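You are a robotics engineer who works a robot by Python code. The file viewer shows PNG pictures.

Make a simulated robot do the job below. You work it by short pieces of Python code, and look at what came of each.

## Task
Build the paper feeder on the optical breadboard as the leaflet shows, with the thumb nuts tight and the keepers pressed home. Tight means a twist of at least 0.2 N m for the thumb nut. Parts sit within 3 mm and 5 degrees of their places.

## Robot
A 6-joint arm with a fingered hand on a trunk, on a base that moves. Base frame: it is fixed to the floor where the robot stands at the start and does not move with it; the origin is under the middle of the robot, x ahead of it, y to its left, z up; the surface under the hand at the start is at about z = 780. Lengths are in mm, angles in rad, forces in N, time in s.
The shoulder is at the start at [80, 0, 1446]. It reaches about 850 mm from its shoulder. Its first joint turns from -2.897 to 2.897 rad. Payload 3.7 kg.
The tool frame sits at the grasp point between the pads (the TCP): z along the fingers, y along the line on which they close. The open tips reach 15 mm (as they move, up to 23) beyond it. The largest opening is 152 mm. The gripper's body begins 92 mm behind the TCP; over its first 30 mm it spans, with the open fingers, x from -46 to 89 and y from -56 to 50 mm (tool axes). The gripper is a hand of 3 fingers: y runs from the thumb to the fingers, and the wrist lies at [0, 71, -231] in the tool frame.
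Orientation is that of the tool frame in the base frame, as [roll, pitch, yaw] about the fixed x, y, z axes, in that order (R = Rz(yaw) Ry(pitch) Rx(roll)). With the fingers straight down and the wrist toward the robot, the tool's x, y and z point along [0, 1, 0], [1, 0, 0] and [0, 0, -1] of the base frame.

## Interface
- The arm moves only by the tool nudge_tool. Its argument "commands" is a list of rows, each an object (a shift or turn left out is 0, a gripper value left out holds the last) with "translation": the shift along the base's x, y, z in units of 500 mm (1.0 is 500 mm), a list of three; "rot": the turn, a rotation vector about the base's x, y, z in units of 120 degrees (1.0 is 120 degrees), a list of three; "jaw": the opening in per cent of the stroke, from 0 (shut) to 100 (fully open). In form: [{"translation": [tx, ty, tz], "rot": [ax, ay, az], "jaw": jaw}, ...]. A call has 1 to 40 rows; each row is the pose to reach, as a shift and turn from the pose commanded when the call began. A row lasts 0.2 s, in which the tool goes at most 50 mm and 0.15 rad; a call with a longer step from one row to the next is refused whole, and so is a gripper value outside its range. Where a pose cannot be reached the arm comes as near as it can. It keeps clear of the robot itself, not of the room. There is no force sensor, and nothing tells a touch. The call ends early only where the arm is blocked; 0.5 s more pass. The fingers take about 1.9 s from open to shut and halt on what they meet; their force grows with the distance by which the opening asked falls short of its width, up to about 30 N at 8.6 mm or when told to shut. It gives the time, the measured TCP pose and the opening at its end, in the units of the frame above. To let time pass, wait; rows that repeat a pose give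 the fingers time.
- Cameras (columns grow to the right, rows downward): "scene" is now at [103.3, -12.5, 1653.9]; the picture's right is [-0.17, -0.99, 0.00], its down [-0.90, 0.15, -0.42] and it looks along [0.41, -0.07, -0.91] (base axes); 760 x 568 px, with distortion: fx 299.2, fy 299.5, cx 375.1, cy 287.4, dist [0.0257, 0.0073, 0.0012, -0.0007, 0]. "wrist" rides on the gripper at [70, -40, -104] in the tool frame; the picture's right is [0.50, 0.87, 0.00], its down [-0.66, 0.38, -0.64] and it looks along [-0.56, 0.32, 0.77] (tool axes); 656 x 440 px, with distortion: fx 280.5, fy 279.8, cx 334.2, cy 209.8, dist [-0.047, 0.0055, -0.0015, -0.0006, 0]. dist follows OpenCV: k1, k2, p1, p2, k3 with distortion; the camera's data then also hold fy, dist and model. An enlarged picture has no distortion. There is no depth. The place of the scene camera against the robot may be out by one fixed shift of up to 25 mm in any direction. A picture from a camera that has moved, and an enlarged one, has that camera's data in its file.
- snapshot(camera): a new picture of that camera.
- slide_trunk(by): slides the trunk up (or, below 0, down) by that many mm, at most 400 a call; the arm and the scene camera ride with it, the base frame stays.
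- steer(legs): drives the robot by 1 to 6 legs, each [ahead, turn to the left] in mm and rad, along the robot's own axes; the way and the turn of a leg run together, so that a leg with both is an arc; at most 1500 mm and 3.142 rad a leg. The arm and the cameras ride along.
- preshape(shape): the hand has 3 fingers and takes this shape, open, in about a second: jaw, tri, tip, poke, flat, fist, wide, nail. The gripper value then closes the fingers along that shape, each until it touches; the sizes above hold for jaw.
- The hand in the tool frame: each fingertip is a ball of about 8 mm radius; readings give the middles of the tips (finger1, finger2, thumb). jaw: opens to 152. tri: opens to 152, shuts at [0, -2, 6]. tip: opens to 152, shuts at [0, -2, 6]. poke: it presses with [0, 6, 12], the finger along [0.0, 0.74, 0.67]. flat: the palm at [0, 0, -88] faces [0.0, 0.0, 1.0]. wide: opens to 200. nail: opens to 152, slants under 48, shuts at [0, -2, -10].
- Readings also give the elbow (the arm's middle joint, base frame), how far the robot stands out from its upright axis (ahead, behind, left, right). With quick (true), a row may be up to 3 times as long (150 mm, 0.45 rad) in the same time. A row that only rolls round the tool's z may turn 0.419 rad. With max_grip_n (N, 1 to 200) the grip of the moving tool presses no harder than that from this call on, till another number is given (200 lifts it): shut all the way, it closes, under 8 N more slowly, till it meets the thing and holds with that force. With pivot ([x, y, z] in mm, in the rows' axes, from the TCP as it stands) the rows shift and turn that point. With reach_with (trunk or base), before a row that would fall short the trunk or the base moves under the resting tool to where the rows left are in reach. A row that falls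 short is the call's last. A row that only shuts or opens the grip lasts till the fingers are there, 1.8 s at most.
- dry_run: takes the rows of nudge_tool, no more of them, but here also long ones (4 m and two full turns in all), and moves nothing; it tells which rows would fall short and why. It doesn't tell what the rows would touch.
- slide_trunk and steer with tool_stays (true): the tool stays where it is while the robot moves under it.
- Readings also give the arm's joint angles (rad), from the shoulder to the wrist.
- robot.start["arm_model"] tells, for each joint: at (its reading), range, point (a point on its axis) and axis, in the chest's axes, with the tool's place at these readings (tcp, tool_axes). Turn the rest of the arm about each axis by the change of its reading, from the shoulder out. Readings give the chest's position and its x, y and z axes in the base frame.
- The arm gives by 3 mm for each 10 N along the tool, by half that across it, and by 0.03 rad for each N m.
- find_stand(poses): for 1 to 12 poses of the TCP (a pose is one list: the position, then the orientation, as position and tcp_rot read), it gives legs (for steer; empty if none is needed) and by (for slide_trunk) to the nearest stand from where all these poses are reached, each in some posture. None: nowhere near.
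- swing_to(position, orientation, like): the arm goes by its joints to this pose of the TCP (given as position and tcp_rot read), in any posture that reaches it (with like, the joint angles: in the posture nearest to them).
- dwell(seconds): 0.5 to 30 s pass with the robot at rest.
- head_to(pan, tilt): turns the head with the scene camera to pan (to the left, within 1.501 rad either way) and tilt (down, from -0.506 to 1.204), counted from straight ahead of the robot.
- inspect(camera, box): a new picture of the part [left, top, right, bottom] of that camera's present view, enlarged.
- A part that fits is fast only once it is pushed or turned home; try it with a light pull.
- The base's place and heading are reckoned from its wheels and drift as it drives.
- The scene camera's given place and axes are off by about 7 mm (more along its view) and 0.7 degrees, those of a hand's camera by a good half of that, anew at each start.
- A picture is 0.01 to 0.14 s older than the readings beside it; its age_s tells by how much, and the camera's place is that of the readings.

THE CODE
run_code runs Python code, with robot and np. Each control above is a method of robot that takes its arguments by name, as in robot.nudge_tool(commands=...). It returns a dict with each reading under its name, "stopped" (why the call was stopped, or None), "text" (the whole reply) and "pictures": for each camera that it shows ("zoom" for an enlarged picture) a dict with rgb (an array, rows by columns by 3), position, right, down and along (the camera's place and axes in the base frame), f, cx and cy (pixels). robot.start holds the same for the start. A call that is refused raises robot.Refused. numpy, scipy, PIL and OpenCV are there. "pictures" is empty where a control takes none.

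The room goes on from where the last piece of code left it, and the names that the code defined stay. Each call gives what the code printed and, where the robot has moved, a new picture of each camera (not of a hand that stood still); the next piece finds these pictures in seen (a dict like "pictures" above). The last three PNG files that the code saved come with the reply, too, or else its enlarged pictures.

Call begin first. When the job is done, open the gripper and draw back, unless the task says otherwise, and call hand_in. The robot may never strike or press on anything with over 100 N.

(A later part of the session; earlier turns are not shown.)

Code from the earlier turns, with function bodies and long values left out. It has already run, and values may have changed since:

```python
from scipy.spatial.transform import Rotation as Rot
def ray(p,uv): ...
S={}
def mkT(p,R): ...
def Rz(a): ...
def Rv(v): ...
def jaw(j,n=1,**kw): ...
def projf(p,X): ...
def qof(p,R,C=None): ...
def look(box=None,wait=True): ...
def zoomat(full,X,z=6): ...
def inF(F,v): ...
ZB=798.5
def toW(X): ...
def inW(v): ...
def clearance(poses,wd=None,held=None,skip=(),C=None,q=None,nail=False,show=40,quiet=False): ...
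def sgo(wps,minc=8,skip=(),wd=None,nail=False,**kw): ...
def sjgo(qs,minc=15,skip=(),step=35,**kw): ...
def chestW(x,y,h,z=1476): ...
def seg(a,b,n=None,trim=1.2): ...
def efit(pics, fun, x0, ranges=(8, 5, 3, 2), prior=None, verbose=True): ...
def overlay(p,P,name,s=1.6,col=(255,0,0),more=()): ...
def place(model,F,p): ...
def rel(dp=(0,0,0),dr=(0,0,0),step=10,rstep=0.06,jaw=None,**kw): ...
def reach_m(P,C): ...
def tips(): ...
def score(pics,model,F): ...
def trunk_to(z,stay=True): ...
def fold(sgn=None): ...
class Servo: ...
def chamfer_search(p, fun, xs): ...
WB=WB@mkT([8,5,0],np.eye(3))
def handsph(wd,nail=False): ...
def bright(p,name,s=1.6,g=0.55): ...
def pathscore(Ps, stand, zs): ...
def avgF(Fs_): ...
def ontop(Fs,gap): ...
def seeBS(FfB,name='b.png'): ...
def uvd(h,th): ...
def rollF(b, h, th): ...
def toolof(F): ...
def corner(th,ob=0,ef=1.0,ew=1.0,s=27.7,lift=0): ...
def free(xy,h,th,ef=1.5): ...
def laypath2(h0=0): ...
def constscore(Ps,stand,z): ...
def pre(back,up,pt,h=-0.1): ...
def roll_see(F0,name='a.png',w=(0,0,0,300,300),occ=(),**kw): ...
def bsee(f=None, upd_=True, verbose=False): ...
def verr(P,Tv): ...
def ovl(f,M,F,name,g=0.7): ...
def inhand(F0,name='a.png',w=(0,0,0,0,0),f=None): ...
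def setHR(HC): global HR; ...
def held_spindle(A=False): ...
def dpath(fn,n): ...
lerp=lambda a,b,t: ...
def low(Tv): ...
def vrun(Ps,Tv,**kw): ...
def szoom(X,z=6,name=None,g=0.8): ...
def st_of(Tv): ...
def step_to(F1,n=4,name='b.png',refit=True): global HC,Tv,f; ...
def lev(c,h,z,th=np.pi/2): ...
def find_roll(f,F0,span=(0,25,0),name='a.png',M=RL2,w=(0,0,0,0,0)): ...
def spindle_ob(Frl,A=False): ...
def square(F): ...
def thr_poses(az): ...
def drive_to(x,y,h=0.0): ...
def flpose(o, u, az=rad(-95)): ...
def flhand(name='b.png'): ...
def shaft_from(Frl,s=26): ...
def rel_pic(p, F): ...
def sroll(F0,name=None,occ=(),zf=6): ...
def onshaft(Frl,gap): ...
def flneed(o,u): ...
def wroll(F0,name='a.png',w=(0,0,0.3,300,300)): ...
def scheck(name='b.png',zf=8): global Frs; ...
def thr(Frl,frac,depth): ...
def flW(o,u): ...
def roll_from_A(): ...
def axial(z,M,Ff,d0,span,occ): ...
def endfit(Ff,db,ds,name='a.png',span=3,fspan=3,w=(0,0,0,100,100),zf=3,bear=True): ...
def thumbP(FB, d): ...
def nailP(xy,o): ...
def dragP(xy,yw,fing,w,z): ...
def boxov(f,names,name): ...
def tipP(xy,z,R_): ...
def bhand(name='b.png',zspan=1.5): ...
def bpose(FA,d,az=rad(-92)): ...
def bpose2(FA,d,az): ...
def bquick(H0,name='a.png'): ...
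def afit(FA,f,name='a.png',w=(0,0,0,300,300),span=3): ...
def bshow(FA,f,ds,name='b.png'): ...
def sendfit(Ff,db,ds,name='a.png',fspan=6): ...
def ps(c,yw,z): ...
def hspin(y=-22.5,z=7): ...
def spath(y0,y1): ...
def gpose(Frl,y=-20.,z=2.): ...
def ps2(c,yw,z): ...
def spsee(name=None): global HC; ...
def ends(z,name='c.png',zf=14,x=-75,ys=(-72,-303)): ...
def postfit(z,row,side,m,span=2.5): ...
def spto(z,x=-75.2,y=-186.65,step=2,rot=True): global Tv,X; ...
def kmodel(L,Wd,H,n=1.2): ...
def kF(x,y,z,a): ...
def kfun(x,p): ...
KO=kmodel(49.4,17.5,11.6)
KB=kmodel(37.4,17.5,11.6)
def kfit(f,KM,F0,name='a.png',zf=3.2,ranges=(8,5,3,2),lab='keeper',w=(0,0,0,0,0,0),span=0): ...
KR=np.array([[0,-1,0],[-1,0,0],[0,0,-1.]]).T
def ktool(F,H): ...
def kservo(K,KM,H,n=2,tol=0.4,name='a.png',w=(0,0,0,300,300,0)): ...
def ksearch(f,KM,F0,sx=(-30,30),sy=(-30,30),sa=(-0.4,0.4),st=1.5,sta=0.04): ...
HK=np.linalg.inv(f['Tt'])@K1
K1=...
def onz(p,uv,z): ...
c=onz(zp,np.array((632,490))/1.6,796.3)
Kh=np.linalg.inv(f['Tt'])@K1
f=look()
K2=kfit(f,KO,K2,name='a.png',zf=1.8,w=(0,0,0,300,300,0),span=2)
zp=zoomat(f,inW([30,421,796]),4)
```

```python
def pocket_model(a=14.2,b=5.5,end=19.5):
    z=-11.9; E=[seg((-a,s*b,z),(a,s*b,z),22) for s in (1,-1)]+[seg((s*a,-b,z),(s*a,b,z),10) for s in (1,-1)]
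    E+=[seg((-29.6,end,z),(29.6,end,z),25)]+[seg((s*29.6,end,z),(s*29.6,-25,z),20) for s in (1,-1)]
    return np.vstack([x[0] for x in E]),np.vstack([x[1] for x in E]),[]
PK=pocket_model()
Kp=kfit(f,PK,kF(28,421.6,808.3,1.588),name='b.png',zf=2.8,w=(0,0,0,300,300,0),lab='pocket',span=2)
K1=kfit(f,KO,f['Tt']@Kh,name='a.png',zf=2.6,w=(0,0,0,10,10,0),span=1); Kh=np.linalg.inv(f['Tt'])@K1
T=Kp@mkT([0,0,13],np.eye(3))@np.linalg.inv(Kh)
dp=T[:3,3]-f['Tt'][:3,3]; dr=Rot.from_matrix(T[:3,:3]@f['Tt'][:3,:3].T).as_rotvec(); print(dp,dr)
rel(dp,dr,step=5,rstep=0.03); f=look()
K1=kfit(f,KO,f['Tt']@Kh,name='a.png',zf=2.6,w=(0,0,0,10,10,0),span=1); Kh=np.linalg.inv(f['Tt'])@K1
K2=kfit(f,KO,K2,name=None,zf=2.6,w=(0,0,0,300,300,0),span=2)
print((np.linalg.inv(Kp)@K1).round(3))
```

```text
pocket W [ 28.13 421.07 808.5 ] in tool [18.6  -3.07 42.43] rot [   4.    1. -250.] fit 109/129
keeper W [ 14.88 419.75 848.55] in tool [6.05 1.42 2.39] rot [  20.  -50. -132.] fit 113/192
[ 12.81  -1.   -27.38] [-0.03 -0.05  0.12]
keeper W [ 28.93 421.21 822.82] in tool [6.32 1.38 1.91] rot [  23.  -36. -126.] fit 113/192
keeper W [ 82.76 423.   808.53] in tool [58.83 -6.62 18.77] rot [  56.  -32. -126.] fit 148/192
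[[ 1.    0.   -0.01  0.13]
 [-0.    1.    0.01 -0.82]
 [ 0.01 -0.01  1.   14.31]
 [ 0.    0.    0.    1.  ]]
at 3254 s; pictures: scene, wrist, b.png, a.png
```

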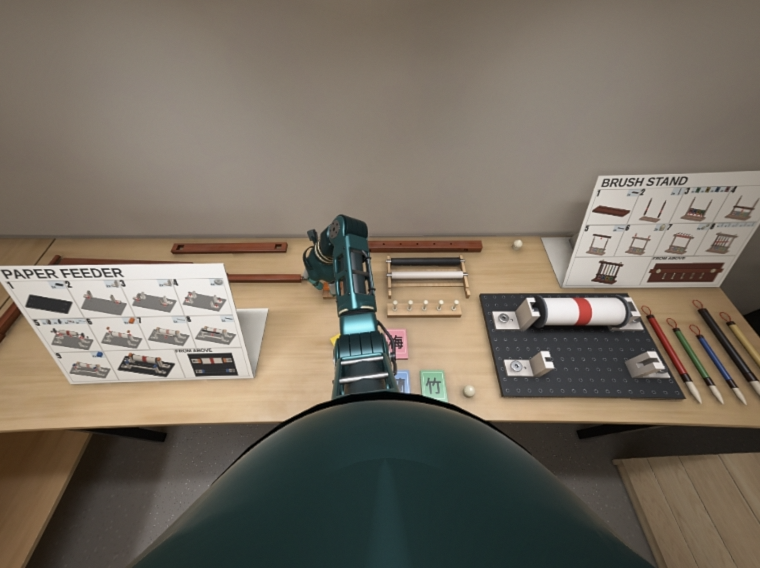

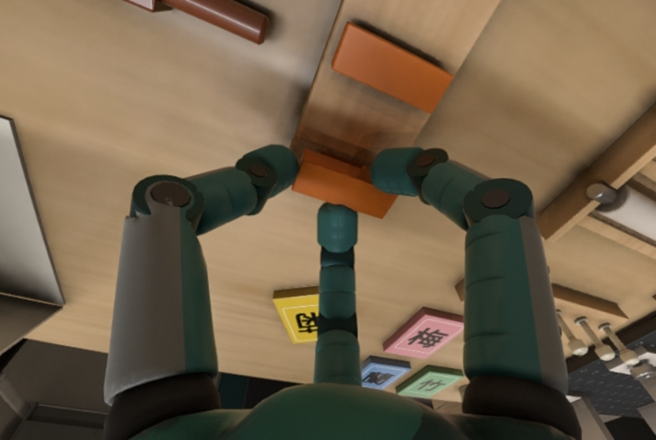

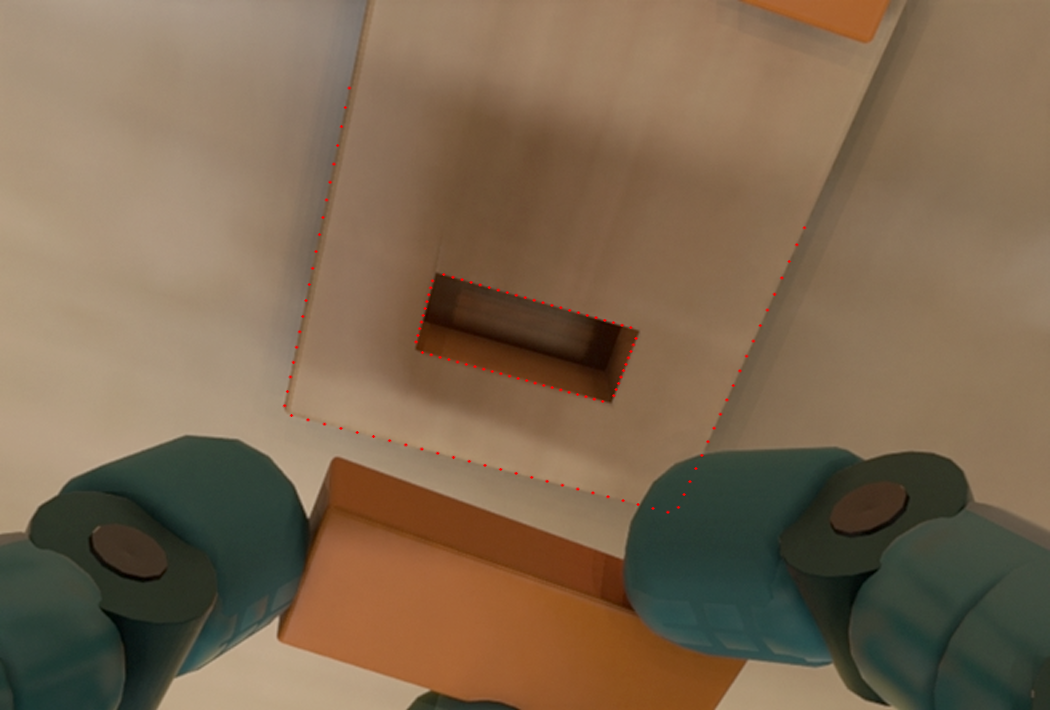

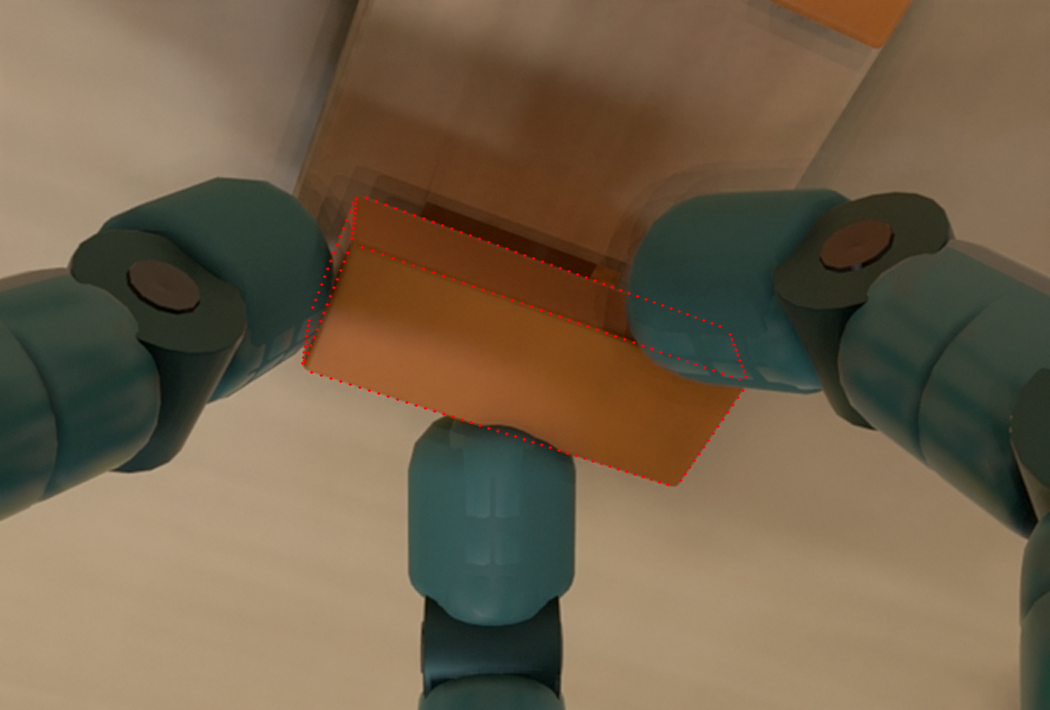

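```python
DK=np.linalg.inv(kF(83.07,423.04,808.64,1.588))@kF(28.13,421.07,808.5,1.588)
def kdown(h):
    global K1,K2,Kh,f
    off=toW(K2[:3,3])-[83.07,423.04,808.64]; tgt=inW(np.array([28.13,421.07,808.5+h])+off)
    dp=tgt-K1[:3,3]; print('move',dp); rel(dp,step=1.5); f=look()
    K1=kfit(f,KO,f['Tt']@Kh,name='a.png',zf=2.6,w=(0,0,0,10,10,0),span=1); Kh=np.linalg.inv(f['Tt'])@K1
    K2=kfit(f,KO,K2,name=None,zf=2.6,w=(0,0,0,300,300,0),span=2)
    print('rel',toW(K1[:3,3])-toW(K2[:3,3])+[83.07,423.04,808.64]-[28.13,421.07,808.5])
kdown(11.5); kdown(5)
```

```text
move [-1.12 -0.04 -2.93]
keeper W [ 28.24 421.38 820.57] in tool [6.36 1.48 1.81] rot [  26.  -49. -117.] fit 113/192
keeper W [ 83.52 423.43 810.86] in tool [60.52 -6.89 14.08] rot [  53.  -68. -126.] fit 151/192
rel [-0.34 -0.08  9.85]
move [ 0.35  0.03 -4.85]
keeper W [ 27.75 422.11 814.36] in tool [6.43 1.57 1.88] rot [  31.  -52. -114.] fit 117/192
keeper W [ 83.6  423.53 810.8 ] in tool [61.53 -6.12  8.13] rot [  54.  -66. -126.] fit 151/192
rel [-0.91  0.55  3.69]
at 3257 s; pictures: scene, wrist, a.png
```

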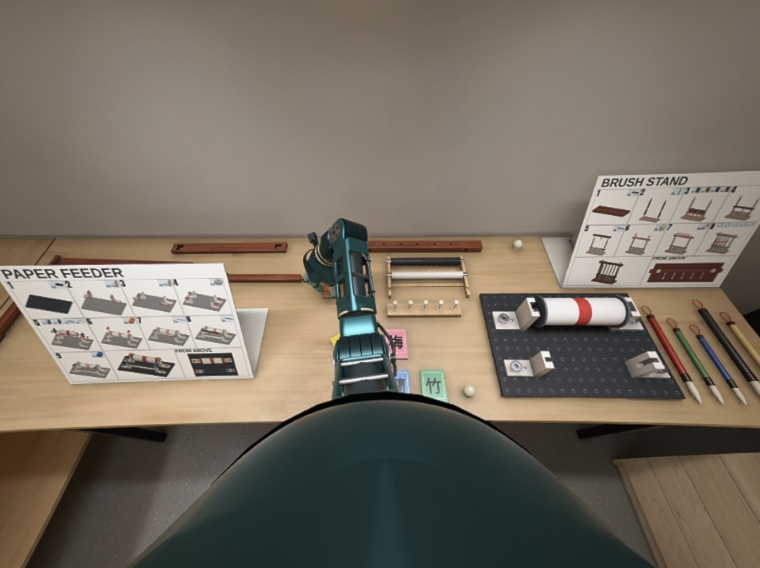

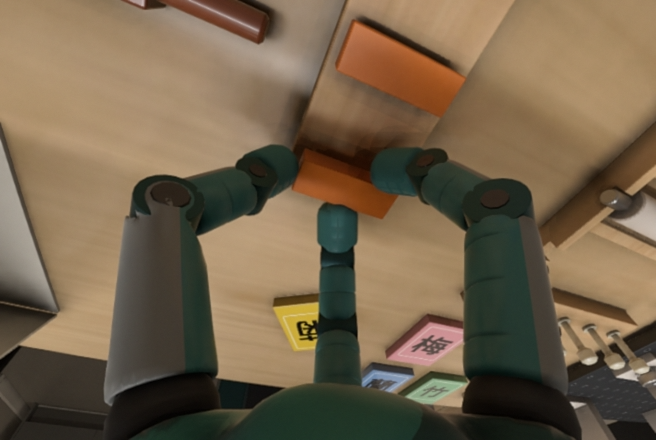

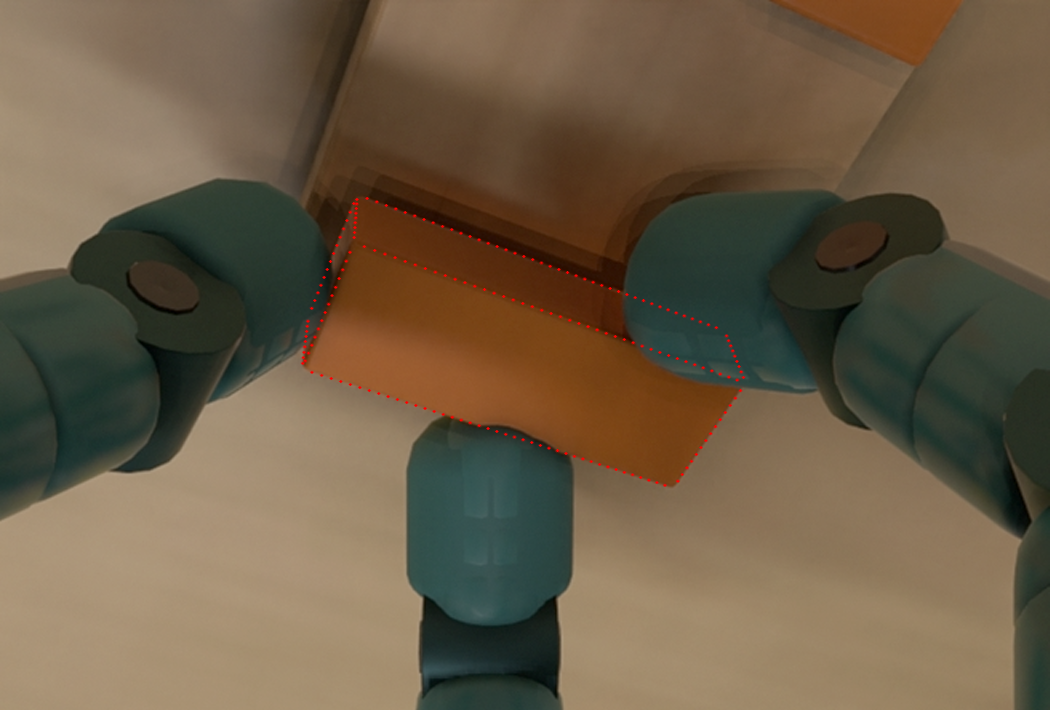

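```python
rel(WB[:3,:3]@[0.4,-0.4,-4.6],step=1.5); f=look()
K1=kfit(f,KO,f['Tt']@Kh,name='a.png',zf=2.6,w=(0,0,0,10,10,0),span=1); Kh=np.linalg.inv(f['Tt'])@K1
K2=kfit(f,KO,kF(83,423.2,808.5,1.588),name='b.png',zf=2.6,w=(0,0,0,1000,1000,0),ranges=(4,3,2))
```

```text
keeper W [ 28.13 421.29 808.37] in tool [6.5  1.63 2.14] rot [  32.  -48. -105.] fit 118/192
keeper W [ 82.98 423.18 807.99] in tool [60.7  -6.41  5.13] rot [  15.  -50. -135.] fit 90/192
at 3259 s; pictures: scene, wrist, a.png, b.png
```

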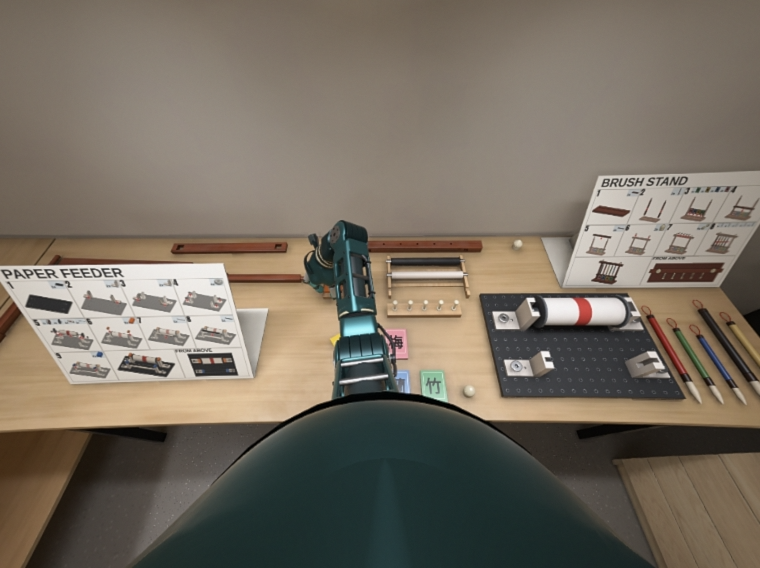

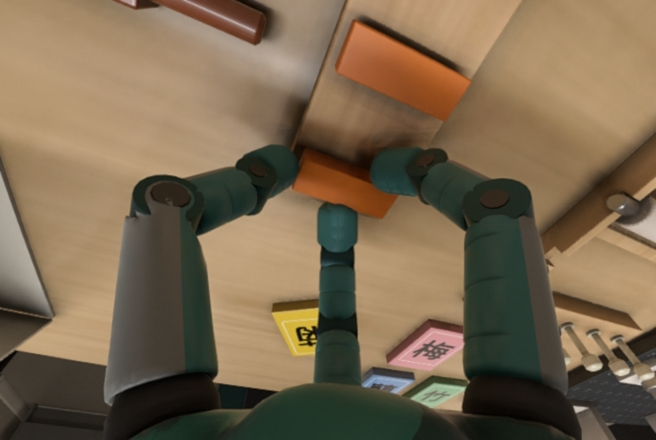

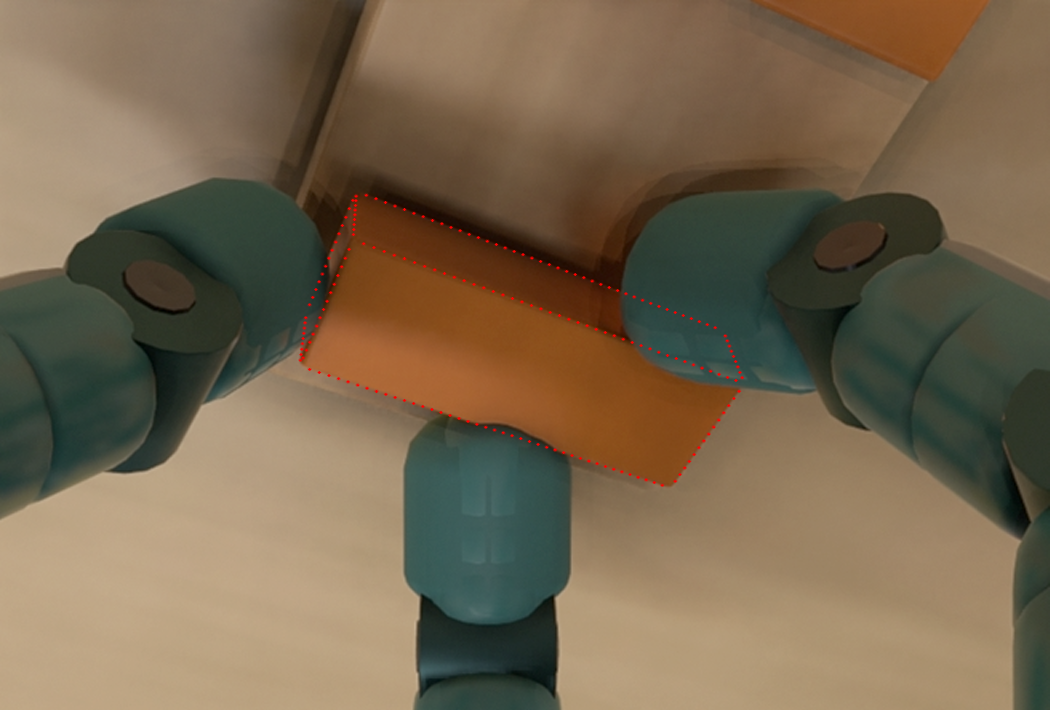

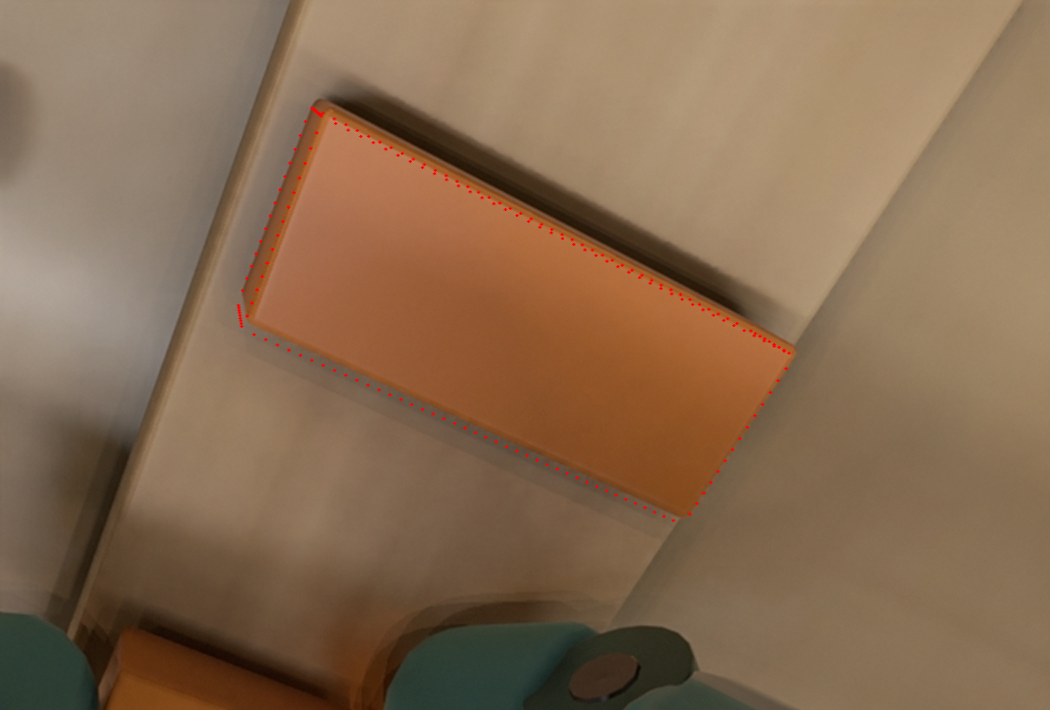

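```python
jaw(40,1,max_grip_n=20); tips()
sgo([(S['p']+[0,0,60],S['R'])],minc=0,skip=('krack',),step=12)
def pinchH(L,t,dz=3.3,rho=7.5):
    # keeper frame in the tool; keeper x along tool x; hand leaning by t so that the thumb side is raised
    r=(L/2+rho)/np.cos(np.pi/6); c=np.array([0,r/2,6.])
    Rk=Rv(np.array([-t,0,0]))@np.array([[1,0,0],[0,-1,0],[0,0,-1.]]).T
    return mkT(c+Rk[:,2]*dz,Rk)
HP=pinchH(49.4,0.4); print(HP.round(2))
K1=kF(28.1,421.3,808.3,1.588)
def flipK(F): return F@mkT([0,0,0],Rz(np.pi))
for F in (K1,flipK(K1)):
    G=ktool(F,HP); print('tool y',WB[:3,:3].T@G[1][:,1],'z',WB[:3,:3].T@G[1][:,2],'thumb',toW(G[0]+G[1]@[0,-45,6]))
```

```text
61.3 [[33.8, 18.5, 5.7], [-32.6, 19.0, 6.0], [-0.1, -39.8, 5.7]]
clear: table 29(f20@0), post1t 39(th0@0)
[[ 1.    0.    0.    0.  ]
 [ 0.   -0.92 -0.39 17.31]
 [ 0.    0.39 -0.92  2.96]
 [ 0.    0.    0.    1.  ]]
tool y [ 0.92  0.02 -0.39] z [-0.39 -0.01 -0.92] thumb [-30.46 420.29 829.76]
tool y [-0.92 -0.02 -0.39] z [ 0.39  0.01 -0.92] thumb [ 86.66 422.31 829.76]
at 3262 s; pictures: scene, wrist
```

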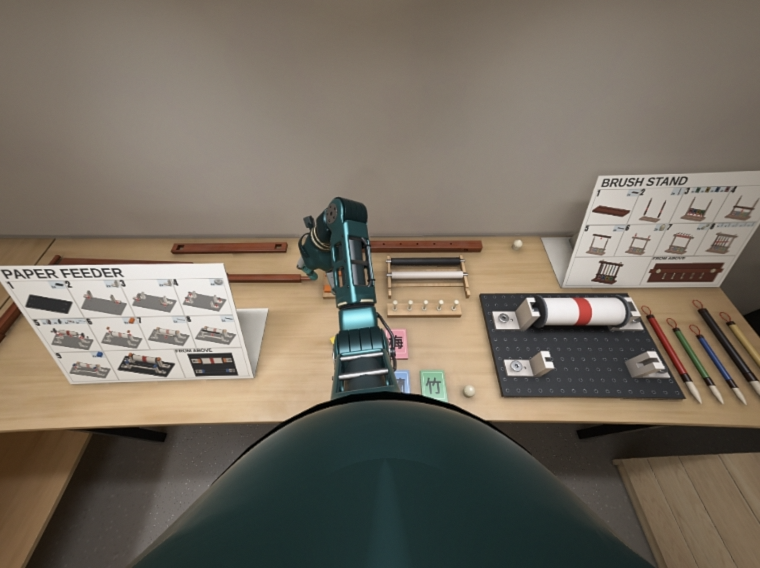

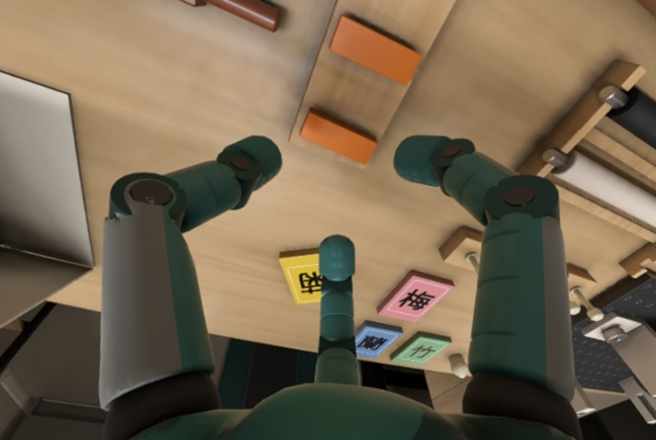

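```python
def kseat(row,side):
    H_=(83.1 if row==-75 else 70.7)+11.9
    return kF(row,-301.65,ZB+H_,np.pi) if side=='R' else kF(row,-73.35,ZB+H_,0)
def stands(Ps,sxs,sys_,tzs,top=4,wd=70,skip=(),held=None,minm=0.15):
    out=[]
    for sx in sxs:
        for sy in sys_:
            for tz in tzs:
                C=chestW(sx,sy,0,tz); ms=[reach_m(P,C) for P in Ps]; m=min(a[0] for a in ms)
                if m>minm and len(set(np.sign(a[1][6]) for a in ms))==1: out.append((m,sx,sy,tz,-np.sign(ms[0][1][6])))
    out.sort(reverse=True)
    for o in out[:top]:
        c=clearance(Ps,C=chestW(o[1],o[2],0,o[3]),wd=wd,skip=skip,held=held,quiet=True); print('m %.2f'%o[0],o[1:4],'branch',o[4],'c %.0f'%c)
    return out
up=lambda P,h: (P[0]+[0,0,h],P[1])
for i,x in enumerate((28.1,83)):
    G=ktool(kF(x,421.5,808.3,-np.pi/2+0.017),HP)
    print('pick',x); stands([G,up(G,60)],(-540,-600),(200,250,300),(1310,1390,1470),skip=('krack',)); stands([G,up(G,60)],(-540,-600),(530,560,600),(1310,1390,1470),skip=('krack',),top=2)
for side in 'RL':
    G=ktool(kseat(-75,side),HP); print(side); o=stands([G,up(G,50)],(-540,-580,-620),range(-320,301,60),(1310,1390,1470),skip=('T'+side,'T'+side+'s'),top=6,wd=60)
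    clearance([G],C=chestW(o[0][1],o[0][2],0,o[0][3]),wd=62)
```

```text
pick 28.1
m 0.49 (-540, 200, 1390) branch 1.0 c 14
m 0.49 (-600, 200, 1310) branch 1.0 c 14
m 0.48 (-540, 200, 1310) branch 1.0 c 14
m 0.41 (-540, 250, 1390) branch 1.0 c 14
m 0.49 (-600, 560, 1390) branch -1.0 c 14
m 0.43 (-540, 600, 1390) branch -1.0 c 14
pick 83
m 0.49 (-540, 200, 1310) branch 1.0 c 13
m 0.44 (-540, 250, 1390) branch 1.0 c 13
m 0.38 (-600, 250, 1310) branch 1.0 c 13
m 0.37 (-540, 300, 1390) branch 1.0 c 13
m 0.51 (-540, 560, 1390) branch -1.0 c 13
m 0.44 (-600, 600, 1310) branch -1.0 c 13
R
m 0.72 (-540, 160, 1310) branch 1.0 c 0
m 0.69 (-580, 100, 1310) branch 1.0 c 0
m 0.69 (-580, 40, 1390) branch 1.0 c 0
m 0.68 (-540, 100, 1390) branch 1.0 c 0
m 0.67 (-540, 100, 1310) branch 1.0 c 0
m 0.60 (-620, 40, 1310) branch 1.0 c 0
clear: flB 0(f10@0), TR 4(f10@0), roll 11(f10@0), shaft 20(f10@0)
L
m 0.54 (-620, -320, 1390) branch -1.0 c -0
m 0.53 (-580, -260, 1470) branch -1.0 c -0
m 0.51 (-580, -320, 1390) branch -1.0 c -0
m 0.47 (-580, -320, 1470) branch -1.0 c -0
m 0.46 (-540, -320, 1470) branch -1.0 c -0
m 0.45 (-540, -320, 1390) branch -1.0 c -0
clear: flA -1(f20@0), TL 4(f10@0), roll 10(f20@0), shaft 20(f20@0)
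at 3262 s; pictures: none, as the robot has not moved
```

```python
def flclear(G,wd,side):
    H,nm=handsph(wd); P=(H[:,:3]@G[1].T+G[0]); Pw=np.array([toW(p) for p in P]); rad_=np.hypot(Pw[:,0]+75,Pw[:,2]-ZB-59.5); ay=np.abs(Pw[:,1]+187.3)
    dd=lambda a,b: np.hypot(np.maximum(a,0),np.maximum(b,0))+np.minimum(np.maximum(a,b),0)
    d1=dd(rad_-40,np.abs(ay-92.5)-3)-H[:,3]; d2=dd(rad_-33,ay-90)-H[:,3]; print('flange %.1f %s roll %.1f'%(d1.min(),nm[d1.argmin()],d2.min()))
G=ktool(kseat(-75,'R'),HP)
for wd in (58,70,80): flclear(G,wd,'R')
jaw(45,1)
sgo([(S['p']+[0,0,60],S['R'])],minc=10)
fold(+1)
K1=kF(28.1,421.3,808.3,-np.pi/2+0.017); G=ktool(K1,HP)
trunk_to(1390,False)
print(reach_m(G,S['C']),reach_m(up(G,70),S['C']))
sjgo([qof(*up(G,70))],step=28)
sgo([up(G,22)],minc=5,step=15)
KR=HP[:3,:3]
f=look(); K1=kfit(f,KO,K1,w=(0,0,0,300,300,0),span=3)
```

```text
flange 10.3 f10 roll 18.9
flange 10.0 f10 roll 18.6
flange 9.9 f10 roll 18.7
clear: 
clear: 
(np.float64(0.3768814112515292), array([-0.34,  0.23,  0.  ,  1.22, -0.67, -0.46, -2.37])) (np.float64(0.3502482100780382), array([-0.34,  0.2 ,  0.  ,  1.52, -0.44, -0.7 , -2.64]))
clear: 
clear: krack 7(f20@3), table 36(f10@3)
keeper W [ 28.46 419.79 810.17] in tool [ 2.7  24.51 23.39] rot [-5.  4. -8.] fit 45/192
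at 3284 s; pictures: scene, wrist, a.png
```

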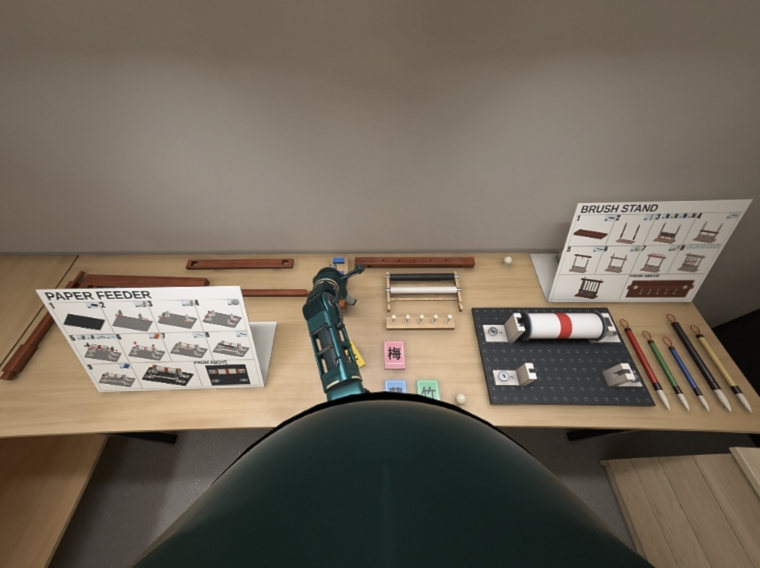

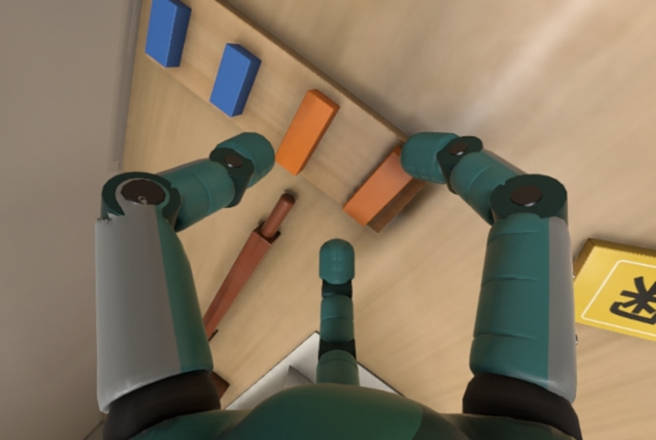

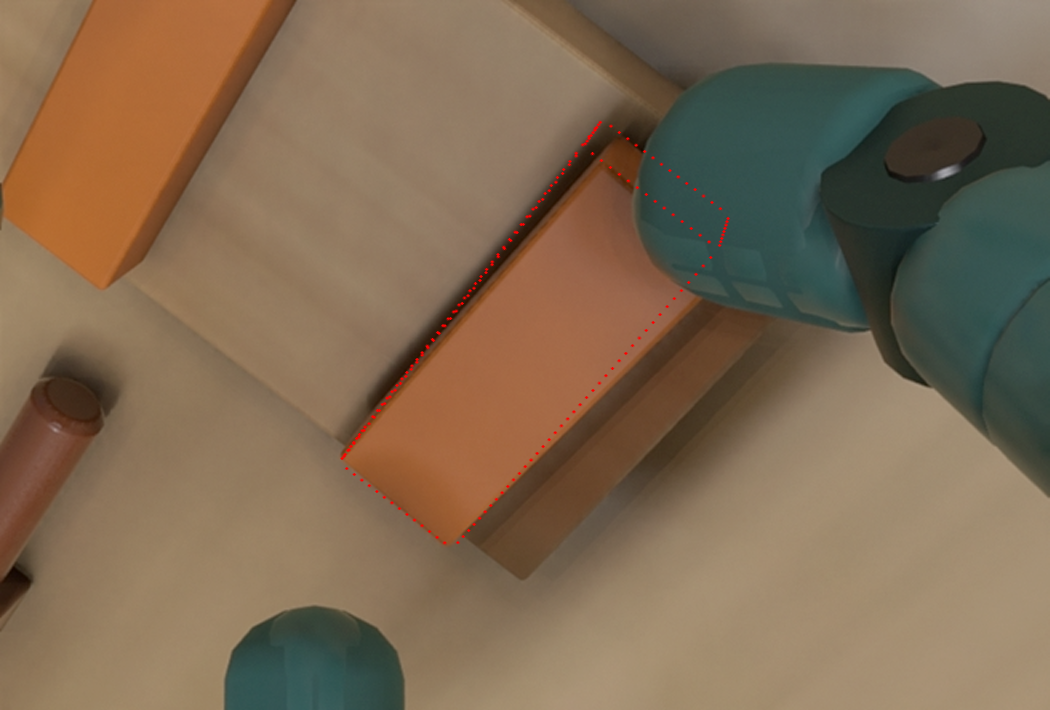

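```python
def kfit(f,KM,F0,name='a.png',zf=3.2,lab='keeper',w=(0,0,0,0,0,0),span=0,sa=0.0,starts=6,sr=0.0,quiet=False):
    z=zoomat(f,inF(F0,[0,0,-4]),zf); w=np.array(w,float); rng=np.random.default_rng(0)
    Pl,Tl,_=KM; v=place(KM,F0,z)[2]; Pl=Pl[v];Tl=Tl[v]; one=np.ones(len(Pl),bool); cands=[F0]
    if span:
        g=np.arange(-span,span+.01,0.6); xs=[(a,b,c,d,e) for a in g for b in g for c in g[::2] for d in np.arange(-sa,sa+.001,0.025) for e in (np.arange(-sr,sr+.001,0.06) if sr else [0])]
        Fx=lambda x: F0@mkT(x[:3],Rv(np.array([x[4],0,x[3]])))
        def fn(x,p): F=Fx(x); return Pl[::2]@F[:3,:3].T+F[:3,3],Tl[::2]@F[:3,:3].T,one[::2]
        sc=chamfer_search(z,fn,xs); cands=[Fx(xs[i]) for i in np.argsort(-sc)[:starts*3:3]]+[F0]
    best=None
    for F1 in cands:
        un=lambda x: F1@mkT(x[:3],Rv(x[3:6])); fun=lambda x,p: place(KM,un(x),p)
        def pri(x):
            D=np.linalg.inv(F0)@un(x); return np.tile(np.r_[D[:3,3],Rot.from_matrix(D[:3,:3]).as_rotvec()]*(w+1e-3)/2,4)
        x,sd=efit([z],fun,np.zeros(6),(5,3,2),prior=pri,verbose=False); F=un(x); s,m=score([z],KM,F)
        if best is None or s/m>best[0]/best[1]: best=(s,m,F)
    s,m,F=best
    if name: P,_,v=place(KM,F,z); q=dict(z); q['rgb']=(255*(z['rgb']/255.)**0.8).astype(np.uint8); overlay(q,P[v],name)
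    H=np.linalg.inv(z['Tt'])@F
    if not quiet: print(lab,'W',toW(F[:3,3]),'yaw %.3f'%np.arctan2(*(WB[:3,:3].T@F[:3,0])[[1,0]]),'in tool',H[:3,3],'rot',(Rot.from_matrix(H[:3,:3]@KR.T).as_rotvec()*1000).round(),'fit %.0f/%d'%(s,m))
    return F
WL=(0,0,0,300,300,0); a0=-np.pi/2+0.017
K1=kfit(f,KO,kF(28.1,421.3,808.3,a0),w=WL,span=2.4,sa=0.1)
K2=kfit(f,KO,kF(83,422.5,808.3,a0),w=WL,span=2.4,sa=0.05,name='b.png')
K3=kfit(f,KB,kF(137.5,423.5,808.3,a0),w=WL,span=3,sa=0.05,name=None)
K4=kfit(f,KB,kF(192,424.5,808.3,a0),w=WL,span=4.2,sa=0.05,name='c.png')
```

```text
keeper W [ 27.48 420.52 810.04] yaw -1.603 in tool [ 1.96 25.45 23.13] rot [-2. 64. 25.] fit 130/192
keeper W [ 82.3 423.2 808.4] yaw -1.553 in tool [  0.16 -24.32  46.23] rot [-2.  7. -5.] fit 159/192
keeper W [136.59 424.43 807.91] yaw -1.547 in tool [ -0.22 -74.05  68.05] rot [24. -2. -8.] fit 143/162
keeper W [190.93 425.45 807.69] yaw -1.552 in tool [  -0.38 -123.93   89.64] rot [27.  3. -5.] fit 128/162
at 3284 s; pictures: a.png, b.png, c.png
```

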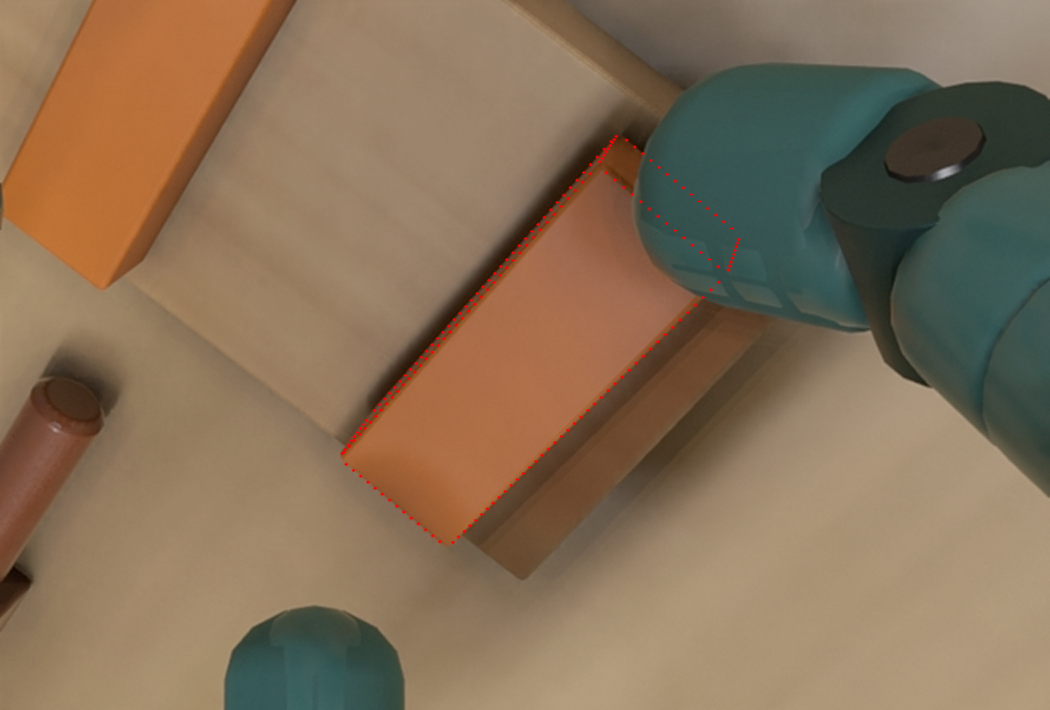

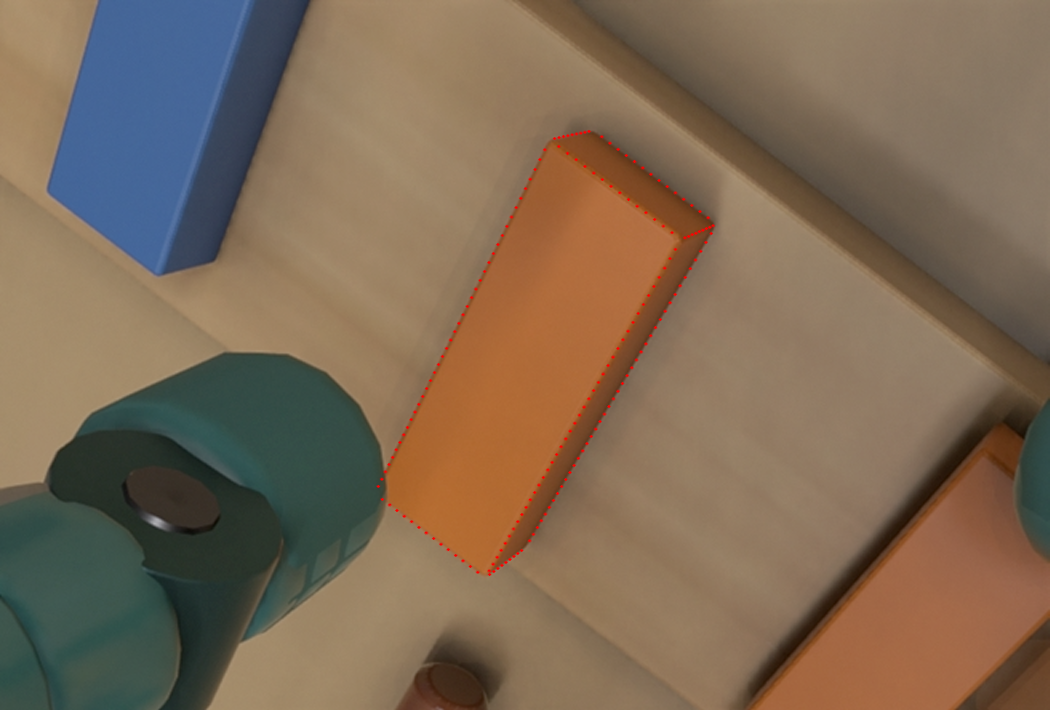

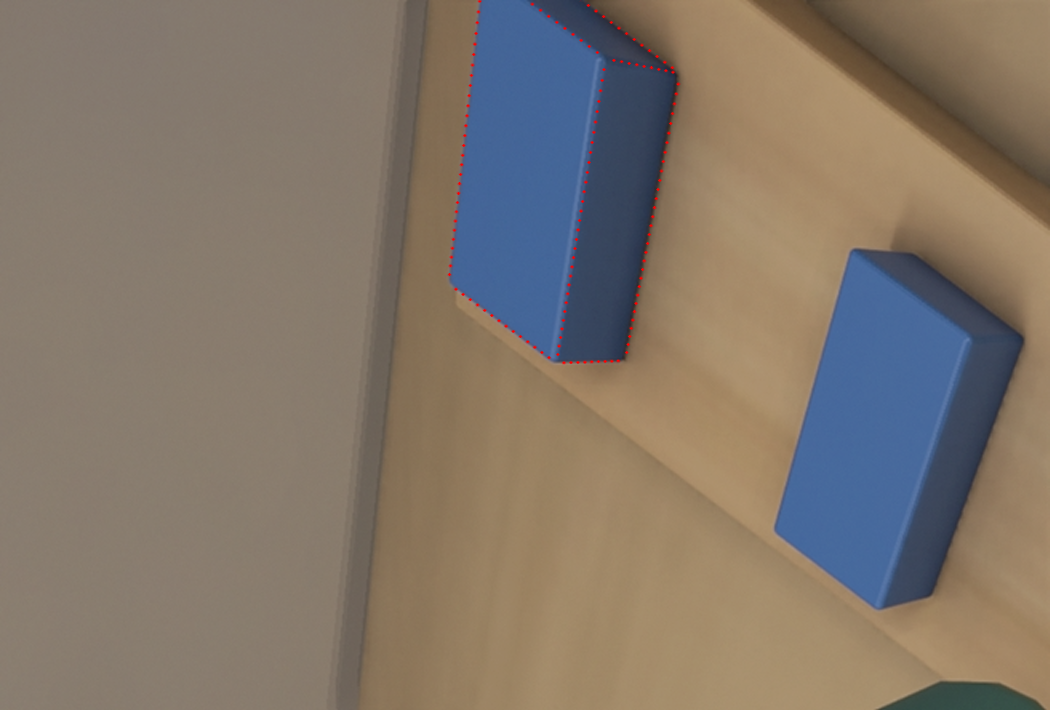

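```python
K1=kfit(f,KO,kF(27.6,421.6,toW(K2[:3,3])[2],-1.603),w=(0,0,30,500,500,0),span=0)
D21=np.linalg.inv(K2)@K1
def kservo2(Kr,KMr,D,H,n=3,tol=0.4,name='a.png',off=0):
    sv=Servo()
    for i in range(n+1):
        f=look(wait=i>0); Kr=kfit(f,KMr,Kr,name=name,w=WL,span=1.2,starts=3,quiet=True); K=Kr@D; T=K@mkT([0,0,off],np.eye(3))@np.linalg.inv(H); dp=T[:3,3]-f['Tt'][:3,3]; dr=Rot.from_matrix(T[:3,:3]@f['Tt'][:3,:3].T).as_rotvec()
        print('ref',toW(Kr[:3,3]),'err',WB[:3,:3].T@dp,(dr*1000).round())
        if (np.abs(dp).max()<tol and np.abs(dr).max()<0.012) or i==n: break
        sv.see(dp,dr); sv.move(step=4)
    return Kr,f
K2,f=kservo2(K2,KO,D21,HP,n=1,off=10)
K2,f=kservo2(K2,KO,D21,HP,n=3)
z=zoomat(f,(K2@D21)[:3,3],2.6); P,_,v=place(KO,K2@D21,z); overlay(z,P[v],'b.png')
```

```text
keeper W [ 27.31 420.84 808.41] yaw -1.608 in tool [ 1.65 26.25 24.56] rot [10. 27. 46.] fit 112/192
ref [ 82.27 423.19 808.45] err [  0.01  -2.19 -13.26] [ -9. -10. -53.]
ref [ 82.62 423.31 809.03] err [-1.86  0.95  0.34] [-3. -9. -6.]
ref [ 82.61 423.3  809.06] err [-1.66  0.94 -9.65] [ -4. -10.  -7.]
ref [ 82.43 423.27 808.39] err [ 0.5  -0.56  0.17] [ 5. -6. -0.]
ref [ 82.83 423.78 808.73] err [-0.51  0.42  0.28] [ 4. -7. -1.]
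ref [ 81.91 423.36 808.39] err [-0.57 -0.7   0.36] [-4. -6. -1.]
at 3289 s; pictures: scene, wrist, a.png, b.png
```

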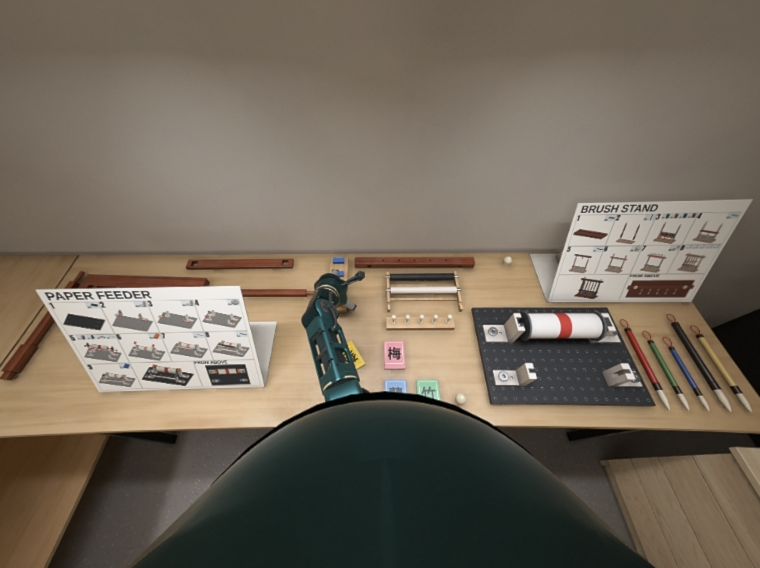

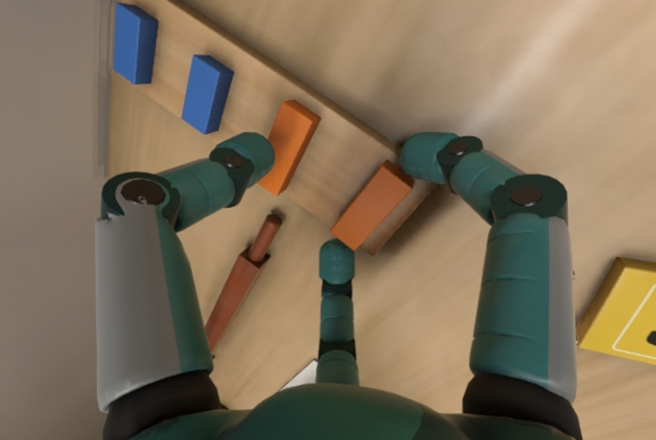

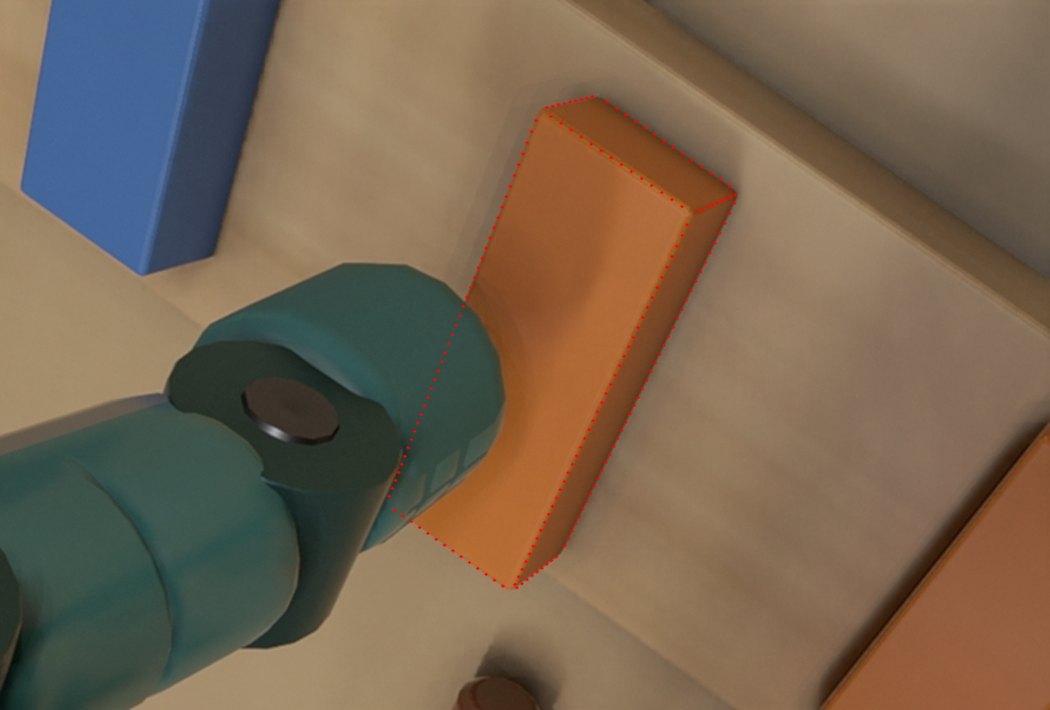

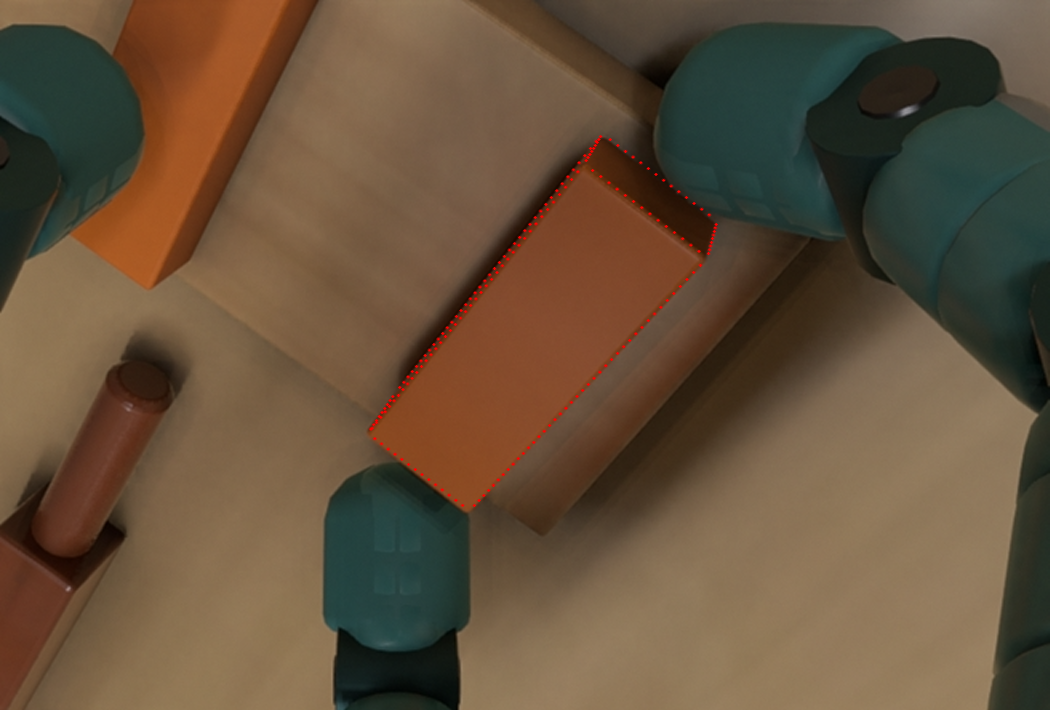

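```python
K1=K2@D21
jaw(0,1,max_grip_n=7)
for i in range(4): tips()
f=look(wait=False); K1=kfit(f,KO,K1,span=3,sa=0.05,sr=0.12,zf=2.6); K2=kfit(f,KO,K2,name=None,w=WL,span=2.4)
```

```text
29.8 [[32.7, 18.5, 6.5], [-33.0, 18.5, 5.8], [-0.3, -2.0, 2.5]]
29.8 [[32.7, 18.5, 6.5], [-33.0, 18.5, 5.8], [-0.3, -2.0, 2.5]]
29.8 [[32.7, 18.5, 6.5], [-33.0, 18.5, 5.8], [-0.3, -2.0, 2.5]]
29.8 [[32.7, 18.5, 6.5], [-33.0, 18.5, 5.8], [-0.3, -2.0, 2.5]]
keeper W [ 27.05 421.94 807.01] yaw -1.610 in tool [-0.15 17.74  3.19] rot [32. -9.  5.] fit 125/192
keeper W [ 82.07 423.35 808.31] yaw -1.556 in tool [ -3.65 -32.93  24.44] rot [-15. -15. -51.] fit 155/192
at 3300 s; pictures: scene, wrist, a.png
```

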